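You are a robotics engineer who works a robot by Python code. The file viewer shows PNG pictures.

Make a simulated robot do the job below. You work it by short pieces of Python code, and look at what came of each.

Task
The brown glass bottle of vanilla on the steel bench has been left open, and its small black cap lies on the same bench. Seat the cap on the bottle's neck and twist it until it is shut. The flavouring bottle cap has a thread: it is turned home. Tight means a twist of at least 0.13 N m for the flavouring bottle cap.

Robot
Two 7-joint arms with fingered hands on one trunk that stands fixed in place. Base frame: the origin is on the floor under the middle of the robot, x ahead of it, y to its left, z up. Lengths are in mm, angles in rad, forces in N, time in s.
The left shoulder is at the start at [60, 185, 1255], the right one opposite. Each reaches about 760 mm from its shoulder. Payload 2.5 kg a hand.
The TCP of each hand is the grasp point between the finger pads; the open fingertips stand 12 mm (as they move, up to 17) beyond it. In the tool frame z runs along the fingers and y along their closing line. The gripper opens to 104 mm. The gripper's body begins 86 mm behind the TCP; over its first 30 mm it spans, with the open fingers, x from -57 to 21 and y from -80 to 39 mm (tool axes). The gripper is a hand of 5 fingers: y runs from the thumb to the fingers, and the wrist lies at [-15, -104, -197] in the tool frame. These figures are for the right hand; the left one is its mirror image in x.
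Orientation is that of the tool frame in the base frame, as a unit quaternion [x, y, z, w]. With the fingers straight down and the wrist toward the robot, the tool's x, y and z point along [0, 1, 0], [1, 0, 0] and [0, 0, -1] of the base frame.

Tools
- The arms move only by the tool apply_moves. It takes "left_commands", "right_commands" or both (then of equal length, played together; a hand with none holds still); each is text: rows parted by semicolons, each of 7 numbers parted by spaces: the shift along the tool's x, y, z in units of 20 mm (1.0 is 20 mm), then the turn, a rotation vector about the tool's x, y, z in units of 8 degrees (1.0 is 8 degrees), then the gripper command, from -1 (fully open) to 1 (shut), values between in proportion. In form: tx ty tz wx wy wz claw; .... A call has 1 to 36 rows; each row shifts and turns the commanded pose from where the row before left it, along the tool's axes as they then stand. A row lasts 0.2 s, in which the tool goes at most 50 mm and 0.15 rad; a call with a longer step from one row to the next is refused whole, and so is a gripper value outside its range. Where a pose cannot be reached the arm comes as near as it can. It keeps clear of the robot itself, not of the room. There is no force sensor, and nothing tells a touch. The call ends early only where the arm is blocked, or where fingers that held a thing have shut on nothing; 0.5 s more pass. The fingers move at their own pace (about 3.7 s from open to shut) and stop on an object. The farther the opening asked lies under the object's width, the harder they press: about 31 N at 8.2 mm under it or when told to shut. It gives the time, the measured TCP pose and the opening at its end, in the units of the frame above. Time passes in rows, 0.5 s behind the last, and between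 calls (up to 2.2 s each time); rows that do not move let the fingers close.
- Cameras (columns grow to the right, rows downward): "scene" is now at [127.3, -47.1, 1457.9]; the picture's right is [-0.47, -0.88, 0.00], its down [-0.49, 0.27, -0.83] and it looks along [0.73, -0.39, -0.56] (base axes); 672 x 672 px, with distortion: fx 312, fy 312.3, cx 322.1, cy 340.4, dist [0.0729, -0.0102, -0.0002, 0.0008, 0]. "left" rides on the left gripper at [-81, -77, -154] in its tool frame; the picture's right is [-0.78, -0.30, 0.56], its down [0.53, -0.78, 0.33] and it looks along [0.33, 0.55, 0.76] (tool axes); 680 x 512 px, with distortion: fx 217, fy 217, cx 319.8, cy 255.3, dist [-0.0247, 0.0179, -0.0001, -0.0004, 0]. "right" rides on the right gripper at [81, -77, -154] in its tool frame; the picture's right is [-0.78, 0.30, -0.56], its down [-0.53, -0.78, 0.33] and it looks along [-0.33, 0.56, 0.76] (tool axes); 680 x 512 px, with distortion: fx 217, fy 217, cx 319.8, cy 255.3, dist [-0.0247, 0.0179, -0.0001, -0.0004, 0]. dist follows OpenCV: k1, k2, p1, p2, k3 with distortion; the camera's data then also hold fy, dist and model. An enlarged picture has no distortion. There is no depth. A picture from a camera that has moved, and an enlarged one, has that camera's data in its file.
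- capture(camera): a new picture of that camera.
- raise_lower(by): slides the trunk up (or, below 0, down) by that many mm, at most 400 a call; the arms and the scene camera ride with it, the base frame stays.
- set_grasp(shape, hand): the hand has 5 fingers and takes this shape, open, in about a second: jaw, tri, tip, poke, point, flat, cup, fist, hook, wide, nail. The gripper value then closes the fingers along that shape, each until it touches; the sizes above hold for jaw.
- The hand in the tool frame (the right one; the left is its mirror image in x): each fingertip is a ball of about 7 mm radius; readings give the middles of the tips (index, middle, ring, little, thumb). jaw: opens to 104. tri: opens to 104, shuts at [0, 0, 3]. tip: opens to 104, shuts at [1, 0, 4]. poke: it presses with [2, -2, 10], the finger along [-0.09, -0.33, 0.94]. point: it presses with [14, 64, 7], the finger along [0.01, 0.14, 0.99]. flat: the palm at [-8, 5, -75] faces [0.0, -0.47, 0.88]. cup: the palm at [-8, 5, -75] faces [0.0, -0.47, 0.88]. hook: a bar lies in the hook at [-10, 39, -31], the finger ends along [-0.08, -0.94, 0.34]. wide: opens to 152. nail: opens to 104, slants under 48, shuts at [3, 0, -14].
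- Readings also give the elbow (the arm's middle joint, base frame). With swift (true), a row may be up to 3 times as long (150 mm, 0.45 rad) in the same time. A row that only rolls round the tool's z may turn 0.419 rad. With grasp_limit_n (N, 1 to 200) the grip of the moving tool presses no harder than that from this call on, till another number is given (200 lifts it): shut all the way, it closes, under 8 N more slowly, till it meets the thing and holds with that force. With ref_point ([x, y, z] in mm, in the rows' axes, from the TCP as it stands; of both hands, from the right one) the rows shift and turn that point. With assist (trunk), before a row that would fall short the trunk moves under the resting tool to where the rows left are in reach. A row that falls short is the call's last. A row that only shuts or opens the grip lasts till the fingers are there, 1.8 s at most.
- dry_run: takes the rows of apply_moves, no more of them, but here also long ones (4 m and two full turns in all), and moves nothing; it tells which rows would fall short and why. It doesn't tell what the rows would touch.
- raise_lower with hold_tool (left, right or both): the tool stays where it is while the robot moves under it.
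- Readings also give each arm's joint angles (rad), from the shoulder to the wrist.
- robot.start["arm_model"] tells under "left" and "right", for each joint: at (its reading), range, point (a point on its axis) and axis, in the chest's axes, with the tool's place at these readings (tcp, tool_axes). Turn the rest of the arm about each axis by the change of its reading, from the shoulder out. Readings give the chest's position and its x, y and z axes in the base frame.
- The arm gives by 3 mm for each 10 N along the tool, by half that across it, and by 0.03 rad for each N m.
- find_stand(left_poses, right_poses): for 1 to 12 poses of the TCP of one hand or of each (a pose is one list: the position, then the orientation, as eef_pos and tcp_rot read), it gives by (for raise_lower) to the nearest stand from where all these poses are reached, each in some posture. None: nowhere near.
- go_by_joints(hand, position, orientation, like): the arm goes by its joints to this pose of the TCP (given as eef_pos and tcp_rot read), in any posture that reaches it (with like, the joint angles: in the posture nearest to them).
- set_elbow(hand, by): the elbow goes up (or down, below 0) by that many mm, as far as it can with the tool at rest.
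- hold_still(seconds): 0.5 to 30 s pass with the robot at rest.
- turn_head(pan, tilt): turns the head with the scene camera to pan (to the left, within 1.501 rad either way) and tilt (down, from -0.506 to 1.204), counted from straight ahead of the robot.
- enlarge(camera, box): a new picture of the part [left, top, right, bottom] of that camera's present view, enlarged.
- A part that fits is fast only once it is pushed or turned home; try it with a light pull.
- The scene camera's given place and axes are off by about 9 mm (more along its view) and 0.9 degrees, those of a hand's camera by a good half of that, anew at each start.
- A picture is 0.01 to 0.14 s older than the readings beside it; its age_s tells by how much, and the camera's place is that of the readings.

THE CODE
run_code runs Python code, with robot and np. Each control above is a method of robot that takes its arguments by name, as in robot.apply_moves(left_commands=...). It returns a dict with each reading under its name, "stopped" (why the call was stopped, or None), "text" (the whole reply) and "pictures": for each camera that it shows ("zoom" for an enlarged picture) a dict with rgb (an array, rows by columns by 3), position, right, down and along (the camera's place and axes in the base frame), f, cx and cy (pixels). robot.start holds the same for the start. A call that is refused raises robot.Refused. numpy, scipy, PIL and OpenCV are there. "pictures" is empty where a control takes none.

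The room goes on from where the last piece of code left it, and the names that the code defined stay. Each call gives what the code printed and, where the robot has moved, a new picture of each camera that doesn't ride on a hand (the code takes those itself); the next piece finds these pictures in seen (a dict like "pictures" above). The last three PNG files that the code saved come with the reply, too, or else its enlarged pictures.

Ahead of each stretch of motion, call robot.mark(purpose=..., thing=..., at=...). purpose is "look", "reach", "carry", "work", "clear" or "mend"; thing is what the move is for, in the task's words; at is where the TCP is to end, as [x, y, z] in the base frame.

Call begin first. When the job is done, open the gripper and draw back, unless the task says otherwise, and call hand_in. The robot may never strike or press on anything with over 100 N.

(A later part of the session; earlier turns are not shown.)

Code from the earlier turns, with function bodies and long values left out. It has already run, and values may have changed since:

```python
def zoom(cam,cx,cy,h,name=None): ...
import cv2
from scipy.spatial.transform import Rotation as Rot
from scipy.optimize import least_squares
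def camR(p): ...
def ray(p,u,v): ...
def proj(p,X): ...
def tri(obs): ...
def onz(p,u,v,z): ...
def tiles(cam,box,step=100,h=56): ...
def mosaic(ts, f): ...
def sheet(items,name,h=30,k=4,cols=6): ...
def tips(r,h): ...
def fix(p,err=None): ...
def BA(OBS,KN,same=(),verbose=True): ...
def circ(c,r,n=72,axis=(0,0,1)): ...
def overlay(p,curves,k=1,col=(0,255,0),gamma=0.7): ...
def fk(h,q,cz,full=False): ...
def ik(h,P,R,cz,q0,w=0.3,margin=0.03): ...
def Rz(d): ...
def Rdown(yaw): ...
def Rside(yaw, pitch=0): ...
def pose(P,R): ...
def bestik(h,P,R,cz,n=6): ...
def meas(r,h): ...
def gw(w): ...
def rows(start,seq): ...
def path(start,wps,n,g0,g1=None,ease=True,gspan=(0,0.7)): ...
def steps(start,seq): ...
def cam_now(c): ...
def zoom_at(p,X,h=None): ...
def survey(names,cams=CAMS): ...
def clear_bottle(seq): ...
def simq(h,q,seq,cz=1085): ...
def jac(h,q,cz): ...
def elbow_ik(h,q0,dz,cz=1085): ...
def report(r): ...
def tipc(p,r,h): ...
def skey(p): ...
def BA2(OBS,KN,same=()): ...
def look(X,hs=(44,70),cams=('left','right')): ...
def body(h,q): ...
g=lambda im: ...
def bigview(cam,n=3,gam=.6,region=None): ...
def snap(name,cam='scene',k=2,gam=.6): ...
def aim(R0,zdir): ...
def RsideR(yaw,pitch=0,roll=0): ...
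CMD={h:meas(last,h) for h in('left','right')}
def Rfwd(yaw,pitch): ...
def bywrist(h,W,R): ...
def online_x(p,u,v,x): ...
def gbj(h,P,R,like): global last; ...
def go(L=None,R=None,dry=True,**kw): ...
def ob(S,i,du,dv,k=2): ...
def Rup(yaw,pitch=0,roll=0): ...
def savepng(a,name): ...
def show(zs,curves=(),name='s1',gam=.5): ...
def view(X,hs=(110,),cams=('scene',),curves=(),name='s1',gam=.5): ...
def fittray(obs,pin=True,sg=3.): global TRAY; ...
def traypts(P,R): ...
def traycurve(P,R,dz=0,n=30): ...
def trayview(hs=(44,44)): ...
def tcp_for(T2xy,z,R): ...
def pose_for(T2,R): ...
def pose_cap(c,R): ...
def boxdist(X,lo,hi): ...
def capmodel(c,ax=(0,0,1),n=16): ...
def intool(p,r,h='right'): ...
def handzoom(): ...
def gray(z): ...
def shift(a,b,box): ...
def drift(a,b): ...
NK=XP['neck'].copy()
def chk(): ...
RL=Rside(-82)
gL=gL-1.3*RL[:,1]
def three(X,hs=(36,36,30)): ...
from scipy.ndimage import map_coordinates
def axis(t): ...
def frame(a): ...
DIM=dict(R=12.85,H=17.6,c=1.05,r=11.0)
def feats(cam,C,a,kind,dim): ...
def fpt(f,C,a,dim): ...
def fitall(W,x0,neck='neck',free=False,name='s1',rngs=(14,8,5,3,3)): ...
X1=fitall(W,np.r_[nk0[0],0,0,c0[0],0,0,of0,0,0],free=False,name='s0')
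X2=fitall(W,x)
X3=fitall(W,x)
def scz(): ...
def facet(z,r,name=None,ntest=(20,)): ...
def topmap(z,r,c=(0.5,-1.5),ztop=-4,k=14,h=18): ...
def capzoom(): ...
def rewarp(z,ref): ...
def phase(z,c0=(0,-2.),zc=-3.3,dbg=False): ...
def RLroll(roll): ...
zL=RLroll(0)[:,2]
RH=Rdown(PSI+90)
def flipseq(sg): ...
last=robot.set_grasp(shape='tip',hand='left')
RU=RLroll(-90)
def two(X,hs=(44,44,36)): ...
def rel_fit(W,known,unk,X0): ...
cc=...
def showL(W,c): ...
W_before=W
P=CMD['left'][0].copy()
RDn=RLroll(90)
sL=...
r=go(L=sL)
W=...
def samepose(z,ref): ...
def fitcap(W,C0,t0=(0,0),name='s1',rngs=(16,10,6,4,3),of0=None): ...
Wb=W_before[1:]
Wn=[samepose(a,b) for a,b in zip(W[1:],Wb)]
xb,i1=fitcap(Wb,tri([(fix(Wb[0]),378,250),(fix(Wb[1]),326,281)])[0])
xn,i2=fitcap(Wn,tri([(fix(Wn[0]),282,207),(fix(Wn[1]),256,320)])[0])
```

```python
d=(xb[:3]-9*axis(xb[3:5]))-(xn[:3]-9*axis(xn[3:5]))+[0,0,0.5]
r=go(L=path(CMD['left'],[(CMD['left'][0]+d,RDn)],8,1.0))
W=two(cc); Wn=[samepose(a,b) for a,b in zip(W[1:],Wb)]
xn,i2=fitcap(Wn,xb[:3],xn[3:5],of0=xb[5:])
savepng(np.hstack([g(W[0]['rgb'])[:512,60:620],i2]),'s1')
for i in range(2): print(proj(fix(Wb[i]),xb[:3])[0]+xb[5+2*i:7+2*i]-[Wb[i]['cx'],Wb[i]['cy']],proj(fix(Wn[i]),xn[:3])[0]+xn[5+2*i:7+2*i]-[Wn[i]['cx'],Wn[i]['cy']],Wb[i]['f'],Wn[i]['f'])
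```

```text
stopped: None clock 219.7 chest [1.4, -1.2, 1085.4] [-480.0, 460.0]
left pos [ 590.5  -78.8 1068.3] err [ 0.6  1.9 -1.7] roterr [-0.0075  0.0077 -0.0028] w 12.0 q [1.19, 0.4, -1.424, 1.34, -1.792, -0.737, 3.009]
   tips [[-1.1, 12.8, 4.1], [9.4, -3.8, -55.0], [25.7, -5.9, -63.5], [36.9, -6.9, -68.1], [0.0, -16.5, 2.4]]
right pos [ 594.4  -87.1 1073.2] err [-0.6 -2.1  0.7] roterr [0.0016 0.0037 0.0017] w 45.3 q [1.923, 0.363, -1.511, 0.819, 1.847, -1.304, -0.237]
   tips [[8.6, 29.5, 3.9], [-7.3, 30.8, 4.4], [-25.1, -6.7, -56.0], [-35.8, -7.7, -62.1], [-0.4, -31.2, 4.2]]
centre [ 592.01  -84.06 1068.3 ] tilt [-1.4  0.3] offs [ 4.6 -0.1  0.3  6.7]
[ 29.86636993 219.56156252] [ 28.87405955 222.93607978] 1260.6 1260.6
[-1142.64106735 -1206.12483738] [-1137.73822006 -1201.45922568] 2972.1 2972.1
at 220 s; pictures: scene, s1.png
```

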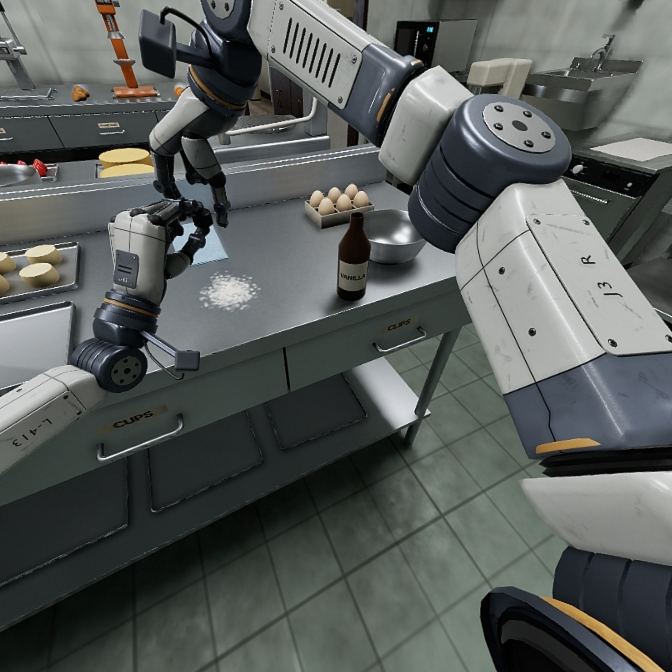

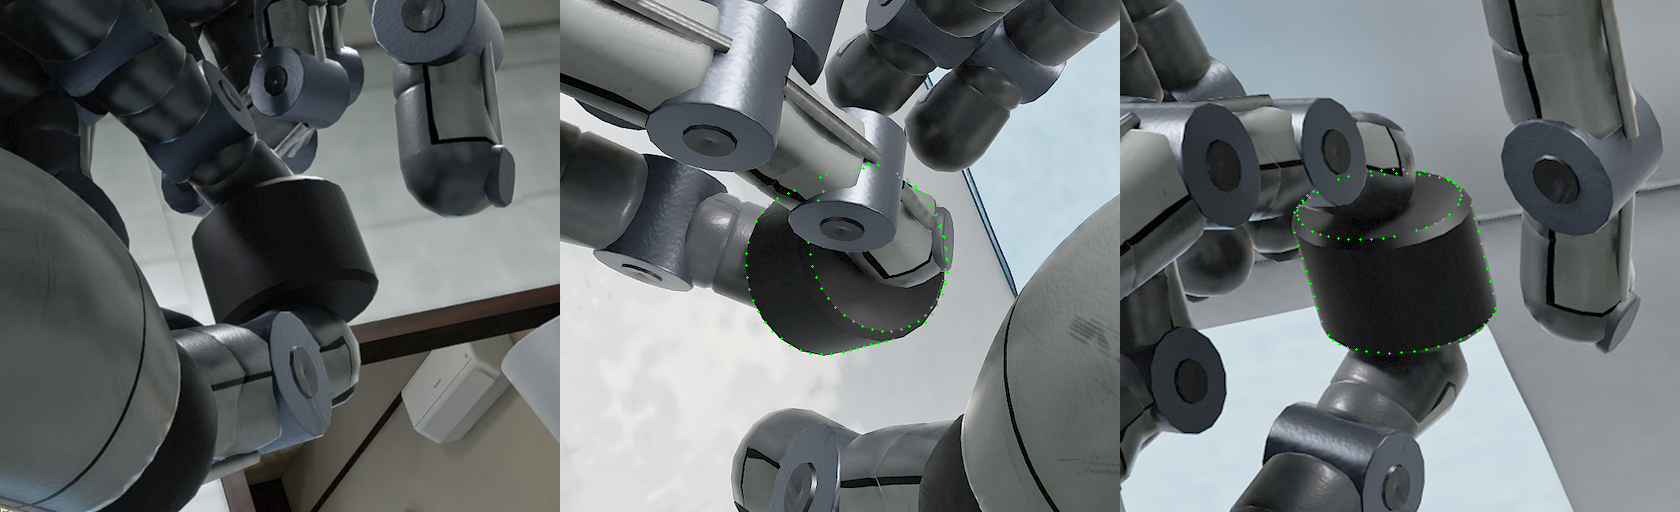

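```python
P=CMD['right'][0]+[0,-0.5,-0.4]
r=go(R=[(P,RH,gw(36)),(P,RH,gw(34)),(P,RH,1.0),(P,RH,1.0)],grasp_limit_n=4)
W=two(cc); show(W,gam=.55)
```

```text
stopped: None clock 222.1 chest [1.5, -1.2, 1085.4] [-480.0, 460.0]
left pos [ 590.3  -78.9 1068.4] err [ 0.4  1.8 -1.6] roterr [-0.0093  0.0085 -0.0009] w 12.0 q [1.19, 0.4, -1.422, 1.342, -1.791, -0.737, 3.007]
   tips [[-1.1, 12.8, 4.1], [9.4, -3.8, -55.0], [25.7, -5.9, -63.5], [36.9, -6.9, -68.1], [0.0, -16.5, 2.4]]
right pos [ 594.5  -86.8 1071.4] err [-0.5 -1.3 -0.7] roterr [ 0.0008  0.0018 -0.0028] w 19.3 q [1.922, 0.361, -1.511, 0.813, 1.847, -1.302, -0.241]
   tips [[9.0, 16.2, 3.6], [-8.7, 13.6, 3.0], [-24.4, -7.8, -59.6], [-36.1, -6.5, -67.0], [-0.1, -19.9, 3.5]]
at 222 s; pictures: scene, s1.png
```

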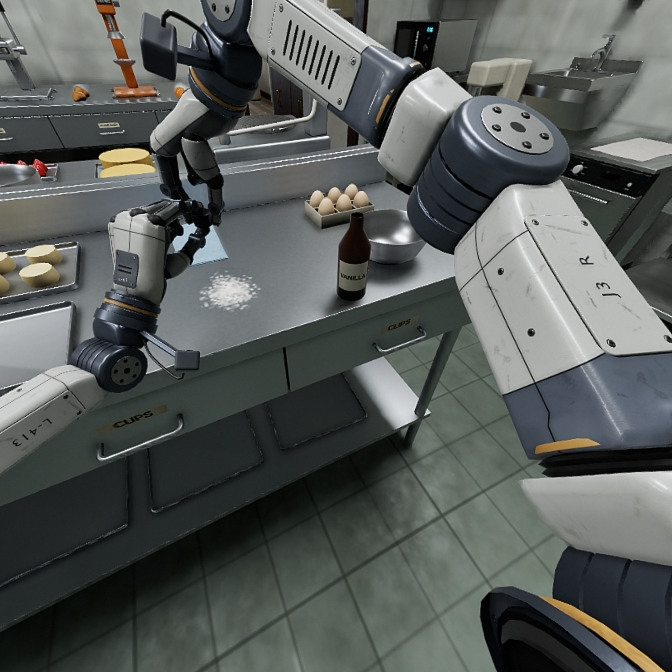

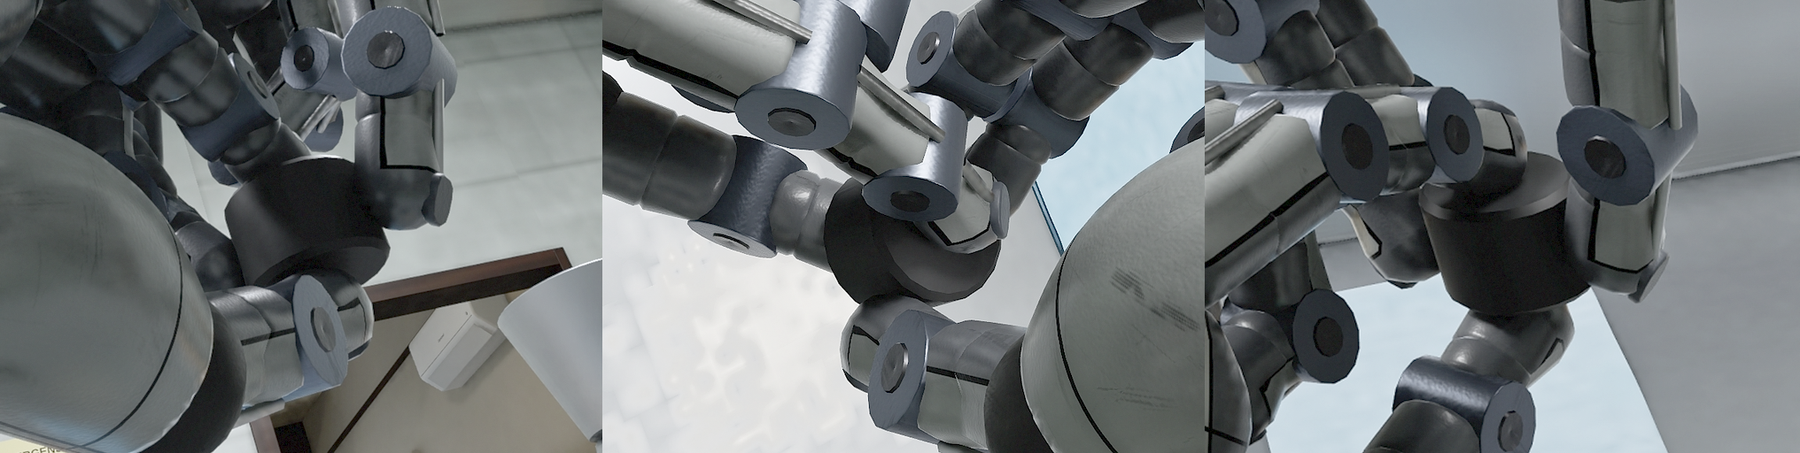

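```python
robot.mark(purpose='clear',thing='flavouring bottle cap',at=list(map(float,CMD['left'][0])))
r=go(L=[(CMD['left'][0],CMD['left'][1],gw(38))]*1)
report(r)
Pc,Rc=meas(r,'right'); C=Pc+Rc@np.array([0.5,0.6,4.7])
zs=three(C,(40,40,40)); show(zs,[],'a.png')
```

```text
stopped: None clock 223.6 chest [1.5, -1.2, 1085.4] [-480.0, 460.0]
left pos [ 590.5  -78.8 1068.4] err [ 0.6  1.9 -1.6] roterr [-0.008   0.009  -0.0014] w 37.9 q [1.19, 0.4, -1.422, 1.34, -1.791, -0.737, 3.009]
   tips [[-0.7, 25.8, 4.0], [7.7, -3.4, -46.8], [24.4, -8.1, -56.4], [35.8, -7.6, -63.0], [-0.3, -26.7, 3.4]]
right pos [ 594.3  -87.  1071.5] err [-0.7 -1.5 -0.6] roterr [ 0.0008  0.0018 -0.0028] w 17.7 q [1.922, 0.363, -1.511, 0.813, 1.847, -1.302, -0.241]
   tips [[9.0, 16.2, 3.6], [-9.4, 14.6, 3.5], [-24.7, -5.4, -62.0], [-37.1, -6.4, -68.0], [-0.1, -19.9, 3.5]]
left pos [ 590.5  -78.8 1068.4] err [ 0.6  1.9 -1.6] roterr [-0.008   0.009  -0.0014] w 37.9 q [1.19, 0.4, -1.422, 1.34, -1.791, -0.737, 3.009]
   tips [[-0.7, 25.8, 4.0], [7.7, -3.4, -46.8], [24.4, -8.1, -56.4], [35.8, -7.6, -63.0], [-0.3, -26.7, 3.4]]
right pos [ 594.3  -87.  1071.5] err [-0.7 -1.5 -0.6] roterr [ 0.0008  0.0018 -0.0028] w 17.7 q [1.922, 0.363, -1.511, 0.813, 1.847, -1.302, -0.241]
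   tips [[9.0, 16.2, 3.6], [-9.4, 14.6, 3.5], [-24.7, -5.4, -62.0], [-37.1, -6.4, -68.0], [-0.1, -19.9, 3.5]]
at 224 s; pictures: scene, a.png.png
```

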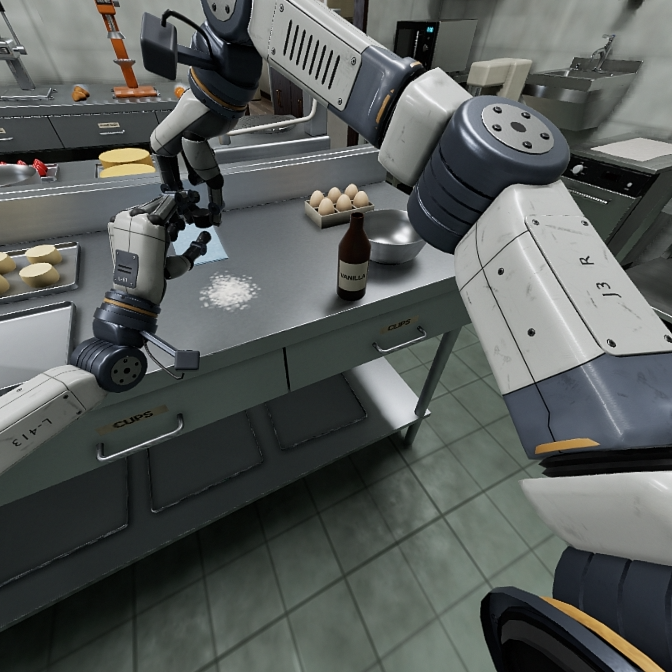

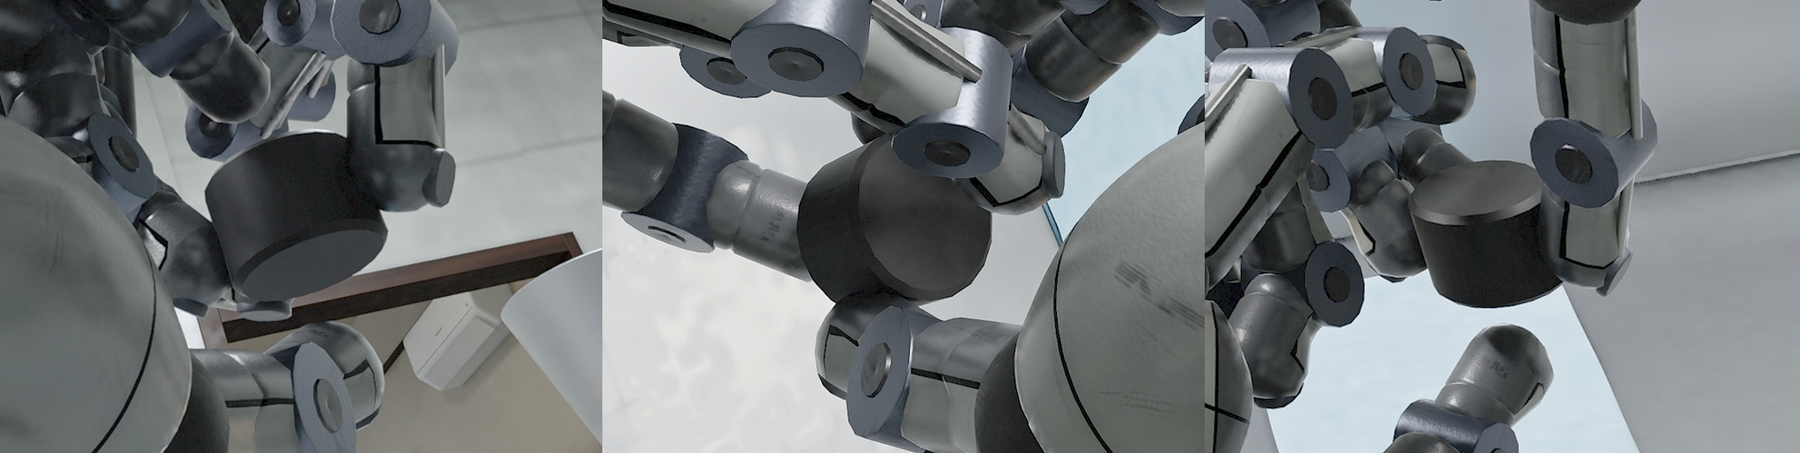

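```python
zs=three(C,(22,22,20)); show(zs,[],'a',gam=0.55)
```

```text
at 224 s; pictures: a.png
```

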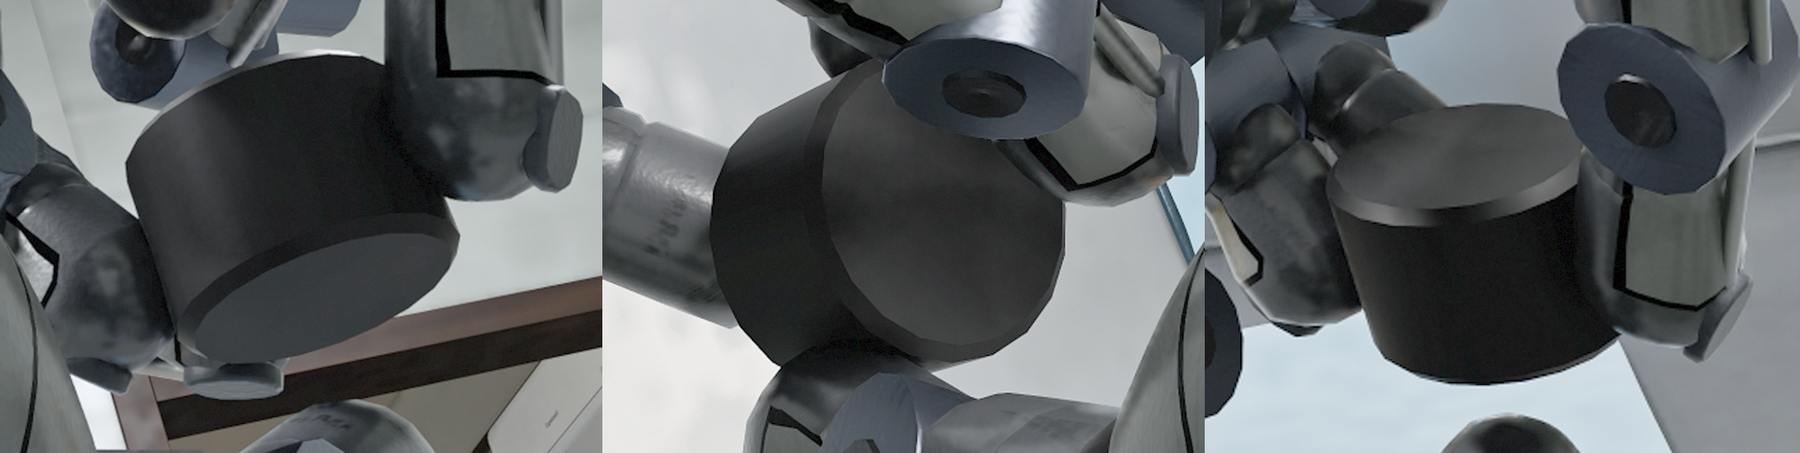

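```python
W=three(C,(34,34,28))
x,im=fitcap(W,C+[0,0,9]); savepng(im,'a')
Pc,Rc=meas(last,'right'); cc=x[:3]-9*axis(x[3:5]); print('in tool',Rc.T@(cc-Pc), Rc.T@axis(x[3:5]))
print(DIM)
```

```text
centre [ 592.94  -85.19 1067.75] tilt [-1.   1.2] offs [-0.2 -0.3 -2.8  1.5 -3.3 12.6]
in tool [2.25301581 0.19940623 3.75400955] [ 0.02909902  0.00122089 -0.99957579]
{'R': 12.8, 'H': 18.0, 'c': 1.05, 'r': 10.75}
at 224 s; pictures: a.png
```

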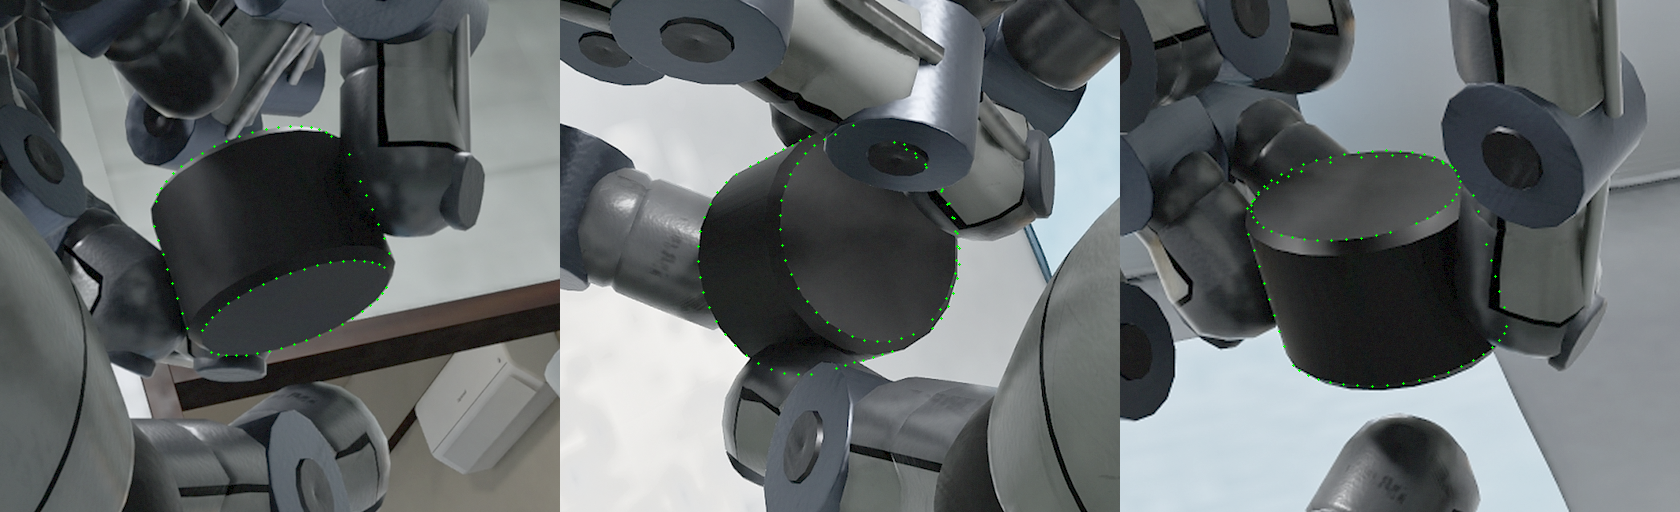

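```python
P0,R0=CMD['left']; g=gw(38)
seq=[(P0-d*zL,R0,g) for d in (4,12,25,42,62)]
st=(seq[-1][0],R0)
pre=gL-150*RL[:,2]+np.array([0,0,8])
s2=path(st,[(P0-95*zL+[0,0,-8],RLroll(75)),((505,-25,1020),Rside(-70)@Rot.from_euler('z',0).as_matrix()),(pre,RL)],26,g,ease=False)
seq2=seq+s2
print(steps(CMD['left'],seq2), pre)
print(robot.dry_run(left_commands=rows(CMD['left'],seq2))['text'])
print(simq('left',np.array(last['left_joint angles']),seq2).round(2)[::3])
for P,R,_ in seq2[::2]: print(P.round(0),R[:,2].round(2),R[:,1].round(2))
```

```text
(np.float64(27.2), np.float64(0.086)) [ 523.08590699 -161.23958923  984.        ]
every row is in reach
left fingertips at the last pose, as now bent (base frame): [[550.0, -161.0, 984.0], [513.0, -114.0, 976.0], [508.0, -106.0, 959.0], [507.0, -100.0, 948.0], [497.0, -167.0, 984.0]]
[[ 1.19  0.42 -1.42  1.36 -1.79 -0.73  2.99  0.  ]
 [ 1.15  0.56 -1.4   1.55 -1.76 -0.73  2.93  0.  ]
 [ 1.05  0.7  -1.35  1.77 -1.6  -0.74  2.86  0.  ]
 [ 0.99  0.73 -1.32  1.89 -1.37 -0.75  2.81  0.  ]
 [ 0.97  0.75 -1.3   1.98 -1.12 -0.74  2.8   0.  ]
 [ 0.97  0.77 -1.29  2.05 -0.86 -0.74  2.82  0.  ]
 [ 0.99  0.78 -1.28  2.1  -0.62 -0.73  2.87  0.  ]
 [ 1.02  0.79 -1.28  2.11 -0.39 -0.71  2.93  0.  ]
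 [ 1.04  0.78 -1.28  2.08 -0.25 -0.63  2.99  0.  ]
 [ 1.04  0.61 -1.32  1.92 -0.28 -0.55  2.98  0.  ]
 [ 1.05  0.35 -1.34  1.65 -0.33 -0.45  2.98  0.  ]]
[ 587.  -78. 1070.] [ 0.67 -0.74  0.  ] [0. 0. 1.]
[ 573.  -62. 1070.] [ 0.67 -0.74  0.  ] [0. 0. 1.]
[ 548.  -35. 1070.] [ 0.67 -0.74  0.  ] [0. 0. 1.]
[ 533.  -16. 1065.] [ 0.67 -0.74  0.  ] [0.11 0.1  0.99]
[ 525.  -10. 1060.] [ 0.66 -0.75 -0.01] [0.24 0.2  0.95]
[ 520.  -10. 1056.] [ 0.62 -0.78 -0.04] [0.38 0.26 0.89]
[ 516.  -11. 1051.] [ 0.58 -0.81 -0.05] [0.51 0.32 0.8 ]
[ 512.  -13. 1046.] [ 0.54 -0.84 -0.06] [0.63 0.36 0.69]
[ 510.  -14. 1041.] [ 0.5  -0.87 -0.06] [0.74 0.38 0.55]
[ 507.  -17. 1036.] [ 0.45 -0.89 -0.06] [0.82 0.39 0.41]
[ 506.  -19. 1030.] [ 0.41 -0.91 -0.04] [0.89 0.38 0.25]
[ 505.  -23. 1024.] [ 0.36 -0.93 -0.02] [0.93 0.36 0.09]
[ 505.  -30. 1016.] [ 0.32 -0.95 -0.  ] [ 0.95  0.32 -0.  ]
[ 509.  -61. 1007.] [ 0.26 -0.97 -0.  ] [ 0.97  0.26 -0.  ]
[ 516. -109.  996.] [ 0.2  -0.98 -0.  ] [ 0.98  0.2  -0.  ]
[ 523. -161.  984.] [ 0.14 -0.99 -0.  ] [ 0.99  0.14 -0.  ]
at 224 s; pictures: scene
```

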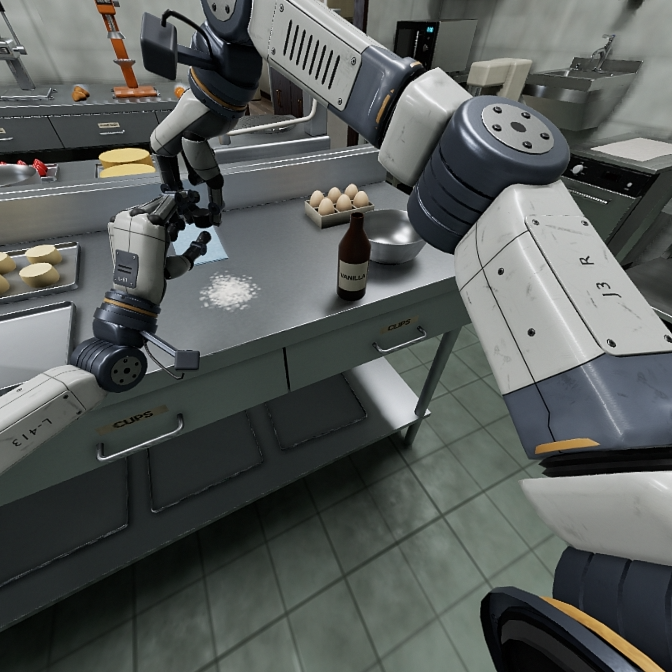

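```python
Hs=[handzoom()]
seq=[(P0-d*zL,R0,g) for d in (4,12,25,42,62)]
s2=path((seq[-1][0],R0),[(P0-95*zL+[0,0,-8],RLroll(75)),((505,-25,1020),Rside(-70)),((511,-75,1003),Rside(-76))],21,g,ease=False)
Ls=seq+s2
hv2=np.array([547.2,-311.2,1078.])
Rs_=[(CMD['right'][0],CMD['right'][1],1.0)]*5+path(CMD['right'],[((568,-215,1086),Rdown(44)),(hv2,Rdown(45))],21,1.0)
print(steps(CMD['left'],Ls),steps(CMD['right'],Rs_))
robot.mark(purpose='carry',thing='flavouring bottle cap',at=list(map(float,hv2)))
r=go(L=Ls,R=Rs_)
chk()
```

```text
(np.float64(25.3), np.float64(0.09)) (np.float64(14.7), np.float64(0.004))
stopped: None clock 229.2 chest [1.5, -1.2, 1085.2] [-480.0, 460.0]
left pos [ 512.2  -74.4 1003.2] err [1.2 0.6 0.2] roterr [-0.0076  0.0041 -0.0049] w 37.9 q [0.782, 0.545, -0.998, 1.937, -0.03, -0.506, 2.519]
   tips [[-0.7, 25.8, 4.0], [7.7, -3.4, -46.8], [25.1, -7.2, -55.3], [35.8, -7.6, -63.0], [-0.3, -26.7, 3.4]]
right pos [ 547.4 -311.4 1078.9] err [ 0.2 -0.2  0.9] roterr [ 0.0011 -0.0026  0.0032] w 17.7 q [1.943, 0.784, -1.443, 0.728, 1.923, -1.564, -0.744]
   tips [[9.0, 16.2, 3.6], [-9.4, 14.6, 3.5], [-24.7, -5.4, -62.0], [-37.1, -6.4, -68.0], [-0.1, -19.9, 3.5]]
w 17.7 [[9.0, 16.2, 3.6], [-9.4, 14.6, 3.5], [-0.1, -19.9, 3.5]]
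{'capL': (-3.3, 2.7, 0.93), 'capR': (0.3, -1.7, 0.97), 'index': (0.3, 16.7, 0.29), 'mid': (-9.0, 10.0, 0.72), 'thumb': (-0.3, 0.0, 0.42)}
at 229 s; pictures: scene, 747_zoom.png, 750_zoom.png
```

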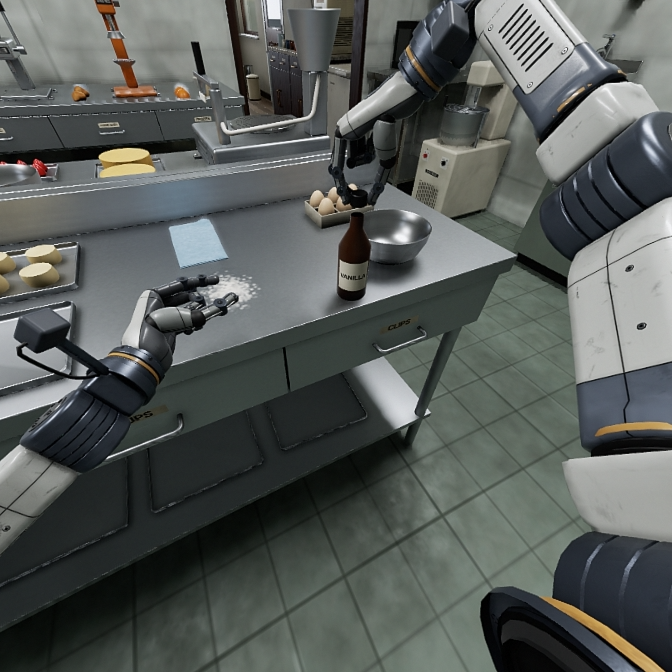

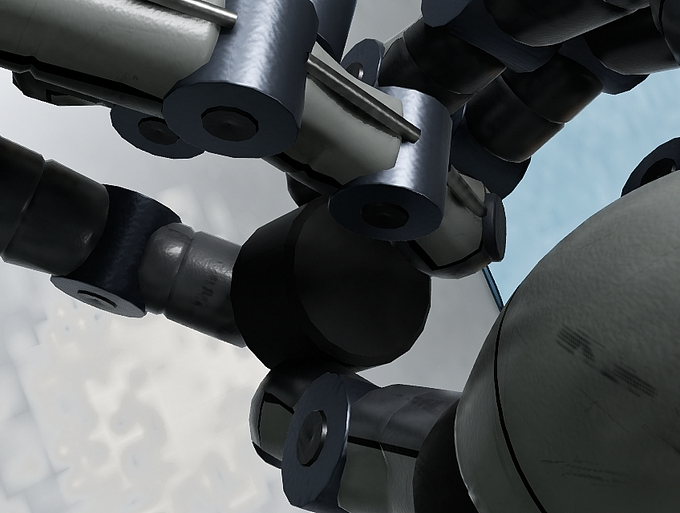

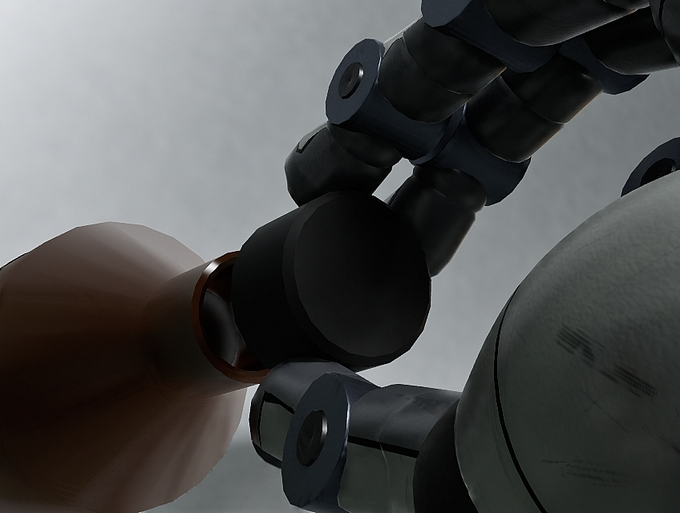

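```python
robot.mark(purpose='reach',thing='bottle of vanilla',at=list(map(float,gL)))
r=robot.set_grasp(shape='jaw',hand='left'); last=r; report(r)
Ls=path(CMD['left'],[(gL-110*RL[:,2]+[0,0,2],RL),(gL-60*RL[:,2],RL),(gL,RL)],16,-1,gw(88))
print(steps(CMD['left'],Ls))
r=go(L=Ls)
W=three(NK+[0,0,10],(44,40,36)); show(W,[],'a')
print(X1.round(2),X2.round(2),X3.round(2))
```

```text
left pos [ 512.2  -74.2 1003.1] err [1.2 0.8 0.1] roterr [-0.0049  0.0075 -0.0018] w 96.9 q [0.784, 0.546, -0.998, 1.939, -0.03, -0.508, 2.52]
   tips [[-4.8, 57.8, 2.2], [11.0, 56.4, 3.8], [28.2, 53.1, 1.8], [43.2, 48.3, -13.7], [0.3, -59.2, 2.0]]
right pos [ 547.4 -311.3 1078.8] err [ 0.2 -0.1  0.8] roterr [ 0.0011 -0.0026  0.0032] w 17.7 q [1.943, 0.784, -1.443, 0.728, 1.923, -1.564, -0.744]
   tips [[9.0, 16.2, 3.6], [-9.4, 14.6, 3.5], [-24.7, -5.4, -62.0], [-37.1, -6.4, -68.0], [-0.1, -19.9, 3.5]]
(np.float64(20.3), np.float64(0.016))
stopped: None clock 234.3 chest [1.5, -1.2, 1085.1] [-480.0, 460.0]
left pos [ 544.9 -309.3  977.6] err [0.9 0.5 1.6] roterr [-0.0041  0.0017 -0.0056] w 91.9 q [0.991, -0.279, -1.15, 0.951, -0.51, -0.295, 2.854]
   tips [[-5.9, 47.8, 5.4], [11.2, 50.6, 4.4], [27.7, 51.7, 0.3], [42.9, 51.0, -16.4], [0.2, -51.6, 2.4]]
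right pos [ 547.4 -311.4 1078.9] err [ 0.2 -0.2  0.9] roterr [ 0.0011 -0.0026  0.0032] w 17.7 q [1.943, 0.782, -1.443, 0.728, 1.923, -1.566, -0.744]
   tips [[9.0, 16.2, 3.6], [-9.4, 14.6, 3.5], [-24.7, -5.4, -62.0], [-37.1, -6.4, -68.0], [-0.1, -19.9, 3.5]]
[ 546.72 -309.89 1049.97   -0.      0.    544.56 -309.68 1086.89    0.02    0.     14.61   11.19   -6.2     3.39    2.67    9.41   -0.     -0.  ] [ 545.31 -310.49 1048.96    0.      0.    546.27 -310.07 1069.65    0.02    0.     18.1     1.65   -4.36   -4.82    0.56    2.9     0.     -0.  ] [ 545.72 -309.93 1048.72   -0.      0.    546.25 -310.02 1066.47    0.      0.     22.72    6.51    0.02   -2.2     4.82    0.95   -0.     -0.  ]
at 234 s; pictures: scene, a.png
```

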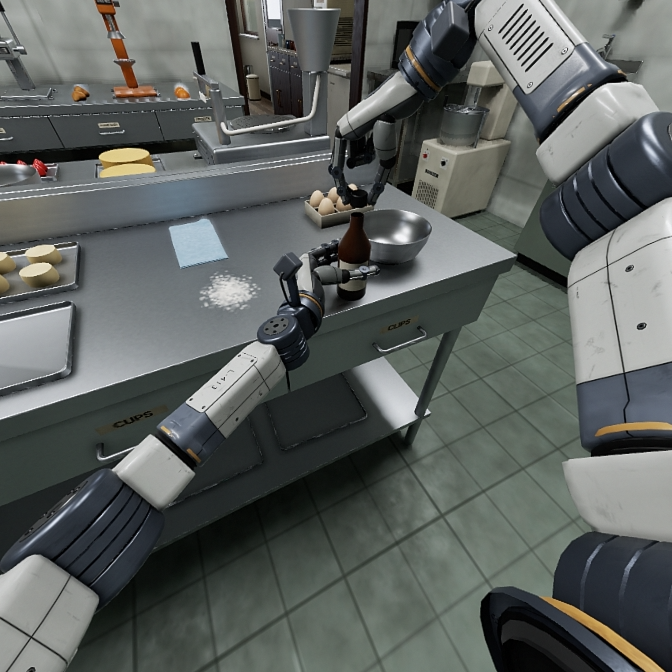

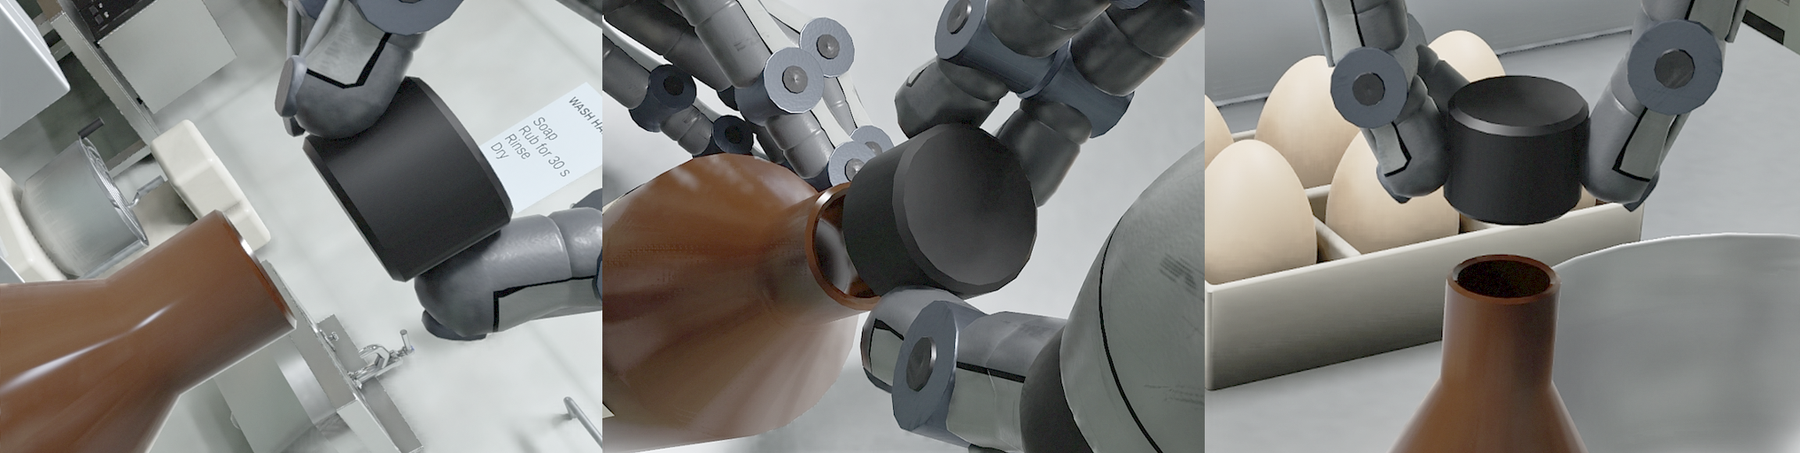

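```python
robot.mark(purpose='reach',thing='bottle of vanilla',at=list(map(float,gL)))
r=go(L=[(gL,RL,gw(58)),(gL,RL,gw(44))])
W=three(NK+[0,0,14],(44,40,36))
x0=X2.copy(); x0[5:8]=[546,-310,1084]
Y1=fitall(W,x0,name='a',rngs=(20,14,8,5,3,3))
```

```text
stopped: None clock 236.2 chest [1.5, -1.2, 1085.1] [-480.0, 460.0]
left pos [ 544.7 -309.3  977.8] err [0.7 0.5 1.8] roterr [-0.0049 -0.0013 -0.0045] w 50.8 q [0.991, -0.279, -1.148, 0.953, -0.51, -0.295, 2.852]
   tips [[-6.0, 33.7, 4.0], [10.6, 32.7, 3.5], [28.7, 33.7, 0.7], [42.4, 30.5, -11.5], [-0.6, -32.1, 3.2]]
right pos [ 547.4 -311.3 1078.9] err [ 0.2 -0.1  0.9] roterr [ 0.0011 -0.0026  0.0032] w 17.7 q [1.943, 0.782, -1.443, 0.728, 1.923, -1.564, -0.744]
   tips [[9.0, 16.2, 3.6], [-9.4, 14.6, 3.5], [-24.7, -5.4, -62.0], [-37.1, -6.4, -68.0], [-0.1, -19.9, 3.5]]
neck [ 546.6  -308.82 1049.39] tilt [0.  0.9] | cap top [ 543.76 -309.7  1082.1 ] tilt [-1.   0.9] | bottom-neck [-2.53 -1.18 14.71] | offs [[11.8, 1.6], [-5.1, 9.0], [3.4, 0.5]] dim 12.8 18.0
at 236 s; pictures: scene, a.png
```

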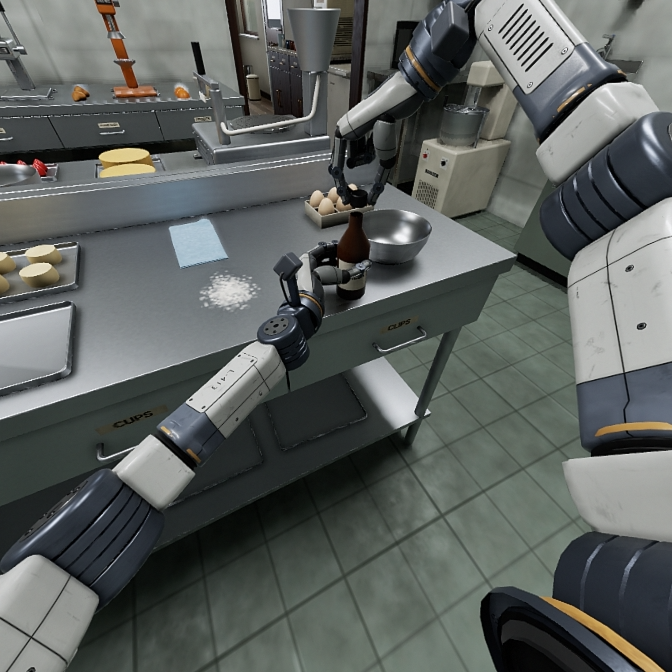

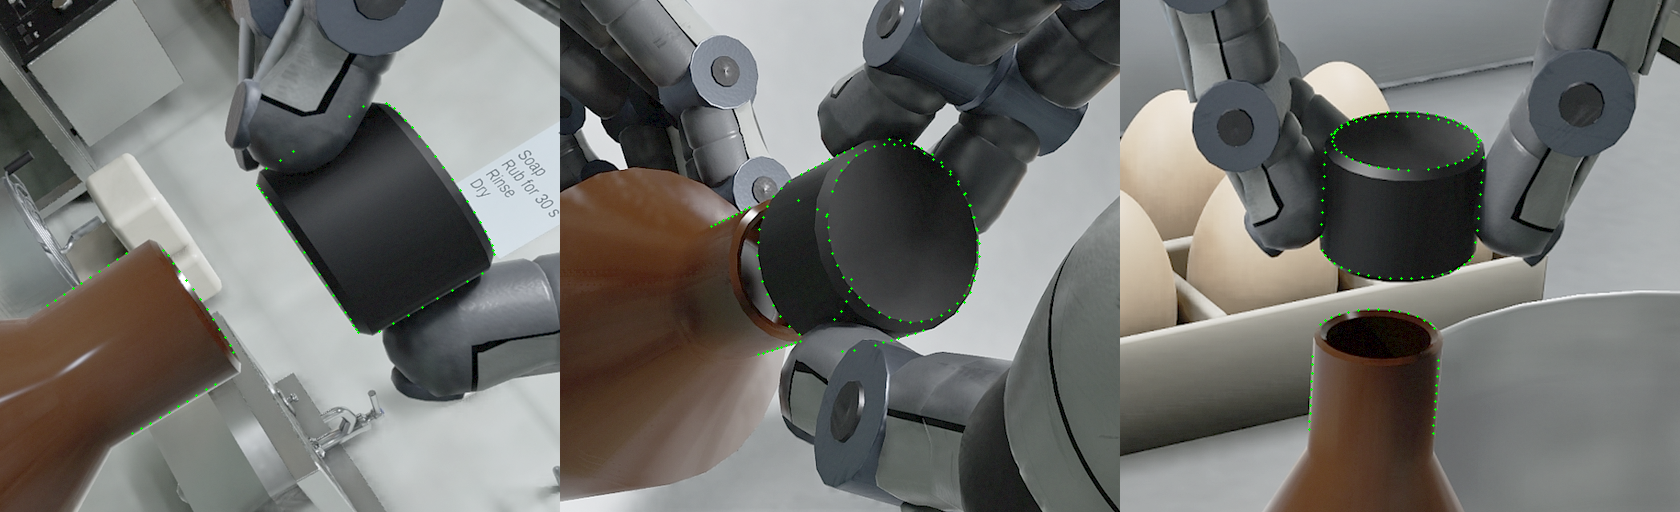

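```python
T=CMD['right'][0]+np.array([2.5,1.2,-12.0])
robot.mark(purpose='carry',thing='flavouring bottle cap',at=list(map(float,T-[0,0,4])))
r=go(R=path(CMD['right'],[(T,Rdown(45))],5,1.0))
W=three(NK+[0,0,6],(36,36,30))
x0=Y1.copy(); x0[5:8]+=[2.5,1.2,-12]; x0[10:16]*=1.2
Y2=fitall(W,x0,name='a')
```

```text
stopped: None clock 237.6 chest [1.4, -1.2, 1085.1] [-480.0, 460.0]
left pos [ 544.7 -309.2  977.8] err [0.7 0.6 1.8] roterr [-0.0049 -0.0013 -0.0045] w 49.9 q [0.991, -0.278, -1.148, 0.953, -0.51, -0.295, 2.852]
   tips [[-6.0, 33.7, 4.0], [10.6, 32.7, 3.5], [28.7, 33.7, 0.7], [42.4, 30.5, -11.5], [-0.6, -32.1, 3.2]]
right pos [ 548.8 -310.7 1066.6] err [-0.9 -0.7  0.6] roterr [ 0.0011 -0.0026  0.0032] w 17.6 q [1.913, 0.799, -1.436, 0.761, 1.923, -1.538, -0.738]
   tips [[9.0, 16.2, 3.6], [-9.4, 14.6, 3.5], [-24.7, -5.4, -62.0], [-37.1, -6.4, -68.0], [-0.1, -19.9, 3.5]]
neck [ 543.63 -312.43 1051.27] tilt [0.1 0.5] | cap top [ 542.93 -311.39 1073.49] tilt [-2.6  4.8] | bottom-neck [ 0.12 -0.44  4.3 ] | offs [[-21.5, -20.0], [-7.0, -23.6], [-27.7, 17.0]] dim 12.8 18.0
at 238 s; pictures: scene, a.png
```

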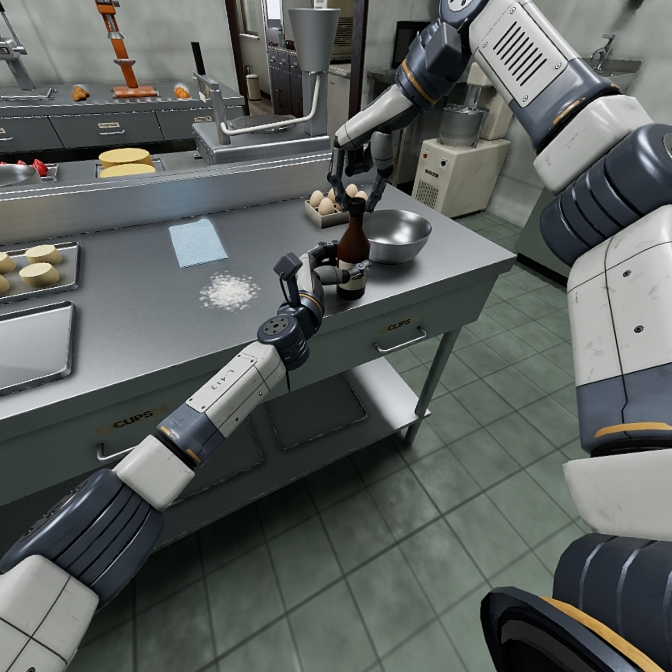

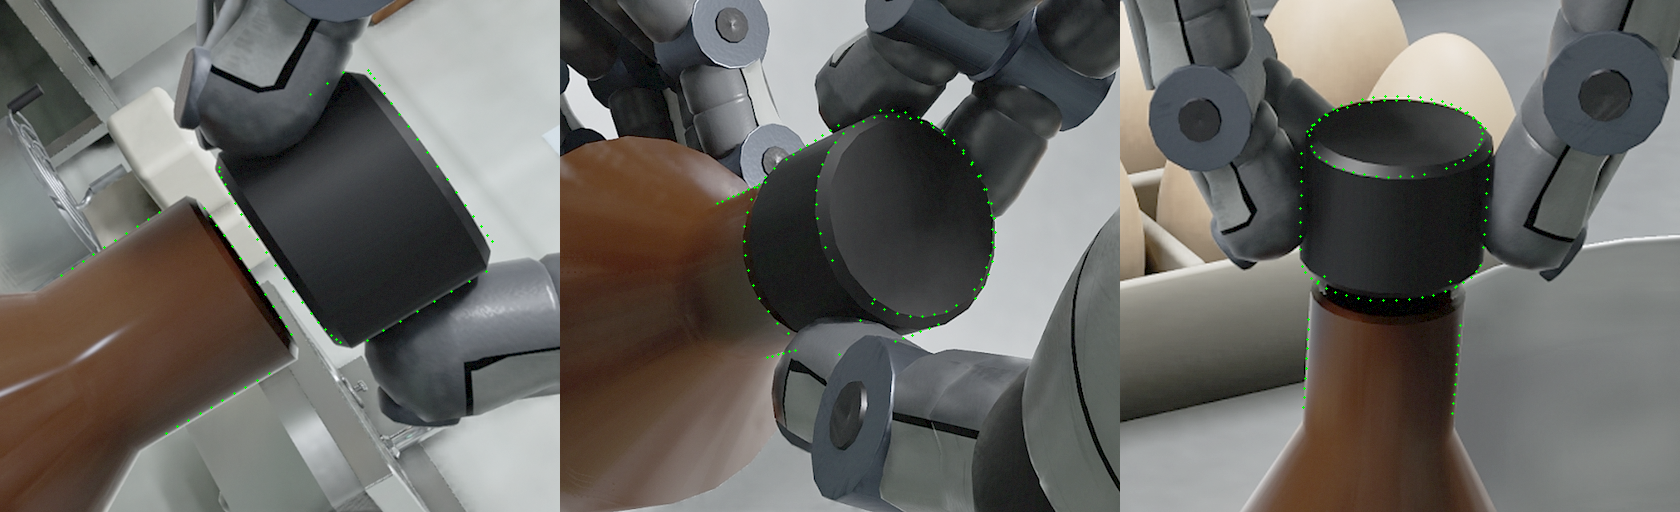

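```python
x0=Y1.copy(); x0[5:8]+=[1.4,0.6,-12.3]; x0[10:16]*=1.2
Y2=fitall(W,x0,name='a',rngs=(8,5,3,3))
Y2b=fitall(W,X2+np.r_[1,1.5,0,0,0,0,0,0,np.zeros(10)],name='b',rngs=(12,8,5,3,3))
```

```text
neck [ 544.94 -310.05 1051.62] tilt [0.  0.4] | cap top [ 543.41 -310.25 1072.43] tilt [-5.3 -0.1] | bottom-neck [ 0.14 -0.18  2.89] | offs [[-11.4, -0.5], [-1.8, -7.2], [-8.1, 9.2]] dim 12.8 18.0
neck [ 546.65 -309.43 1049.17] tilt [-0.   1.1] | cap top [ 546.4  -309.72 1070.96] tilt [0.  0.1] | bottom-neck [-0.26 -0.33  3.79] | offs [[15.0, 1.3], [-4.3, -3.2], [1.8, 1.3]] dim 12.8 18.0
at 238 s; pictures: a.png, b.png
```

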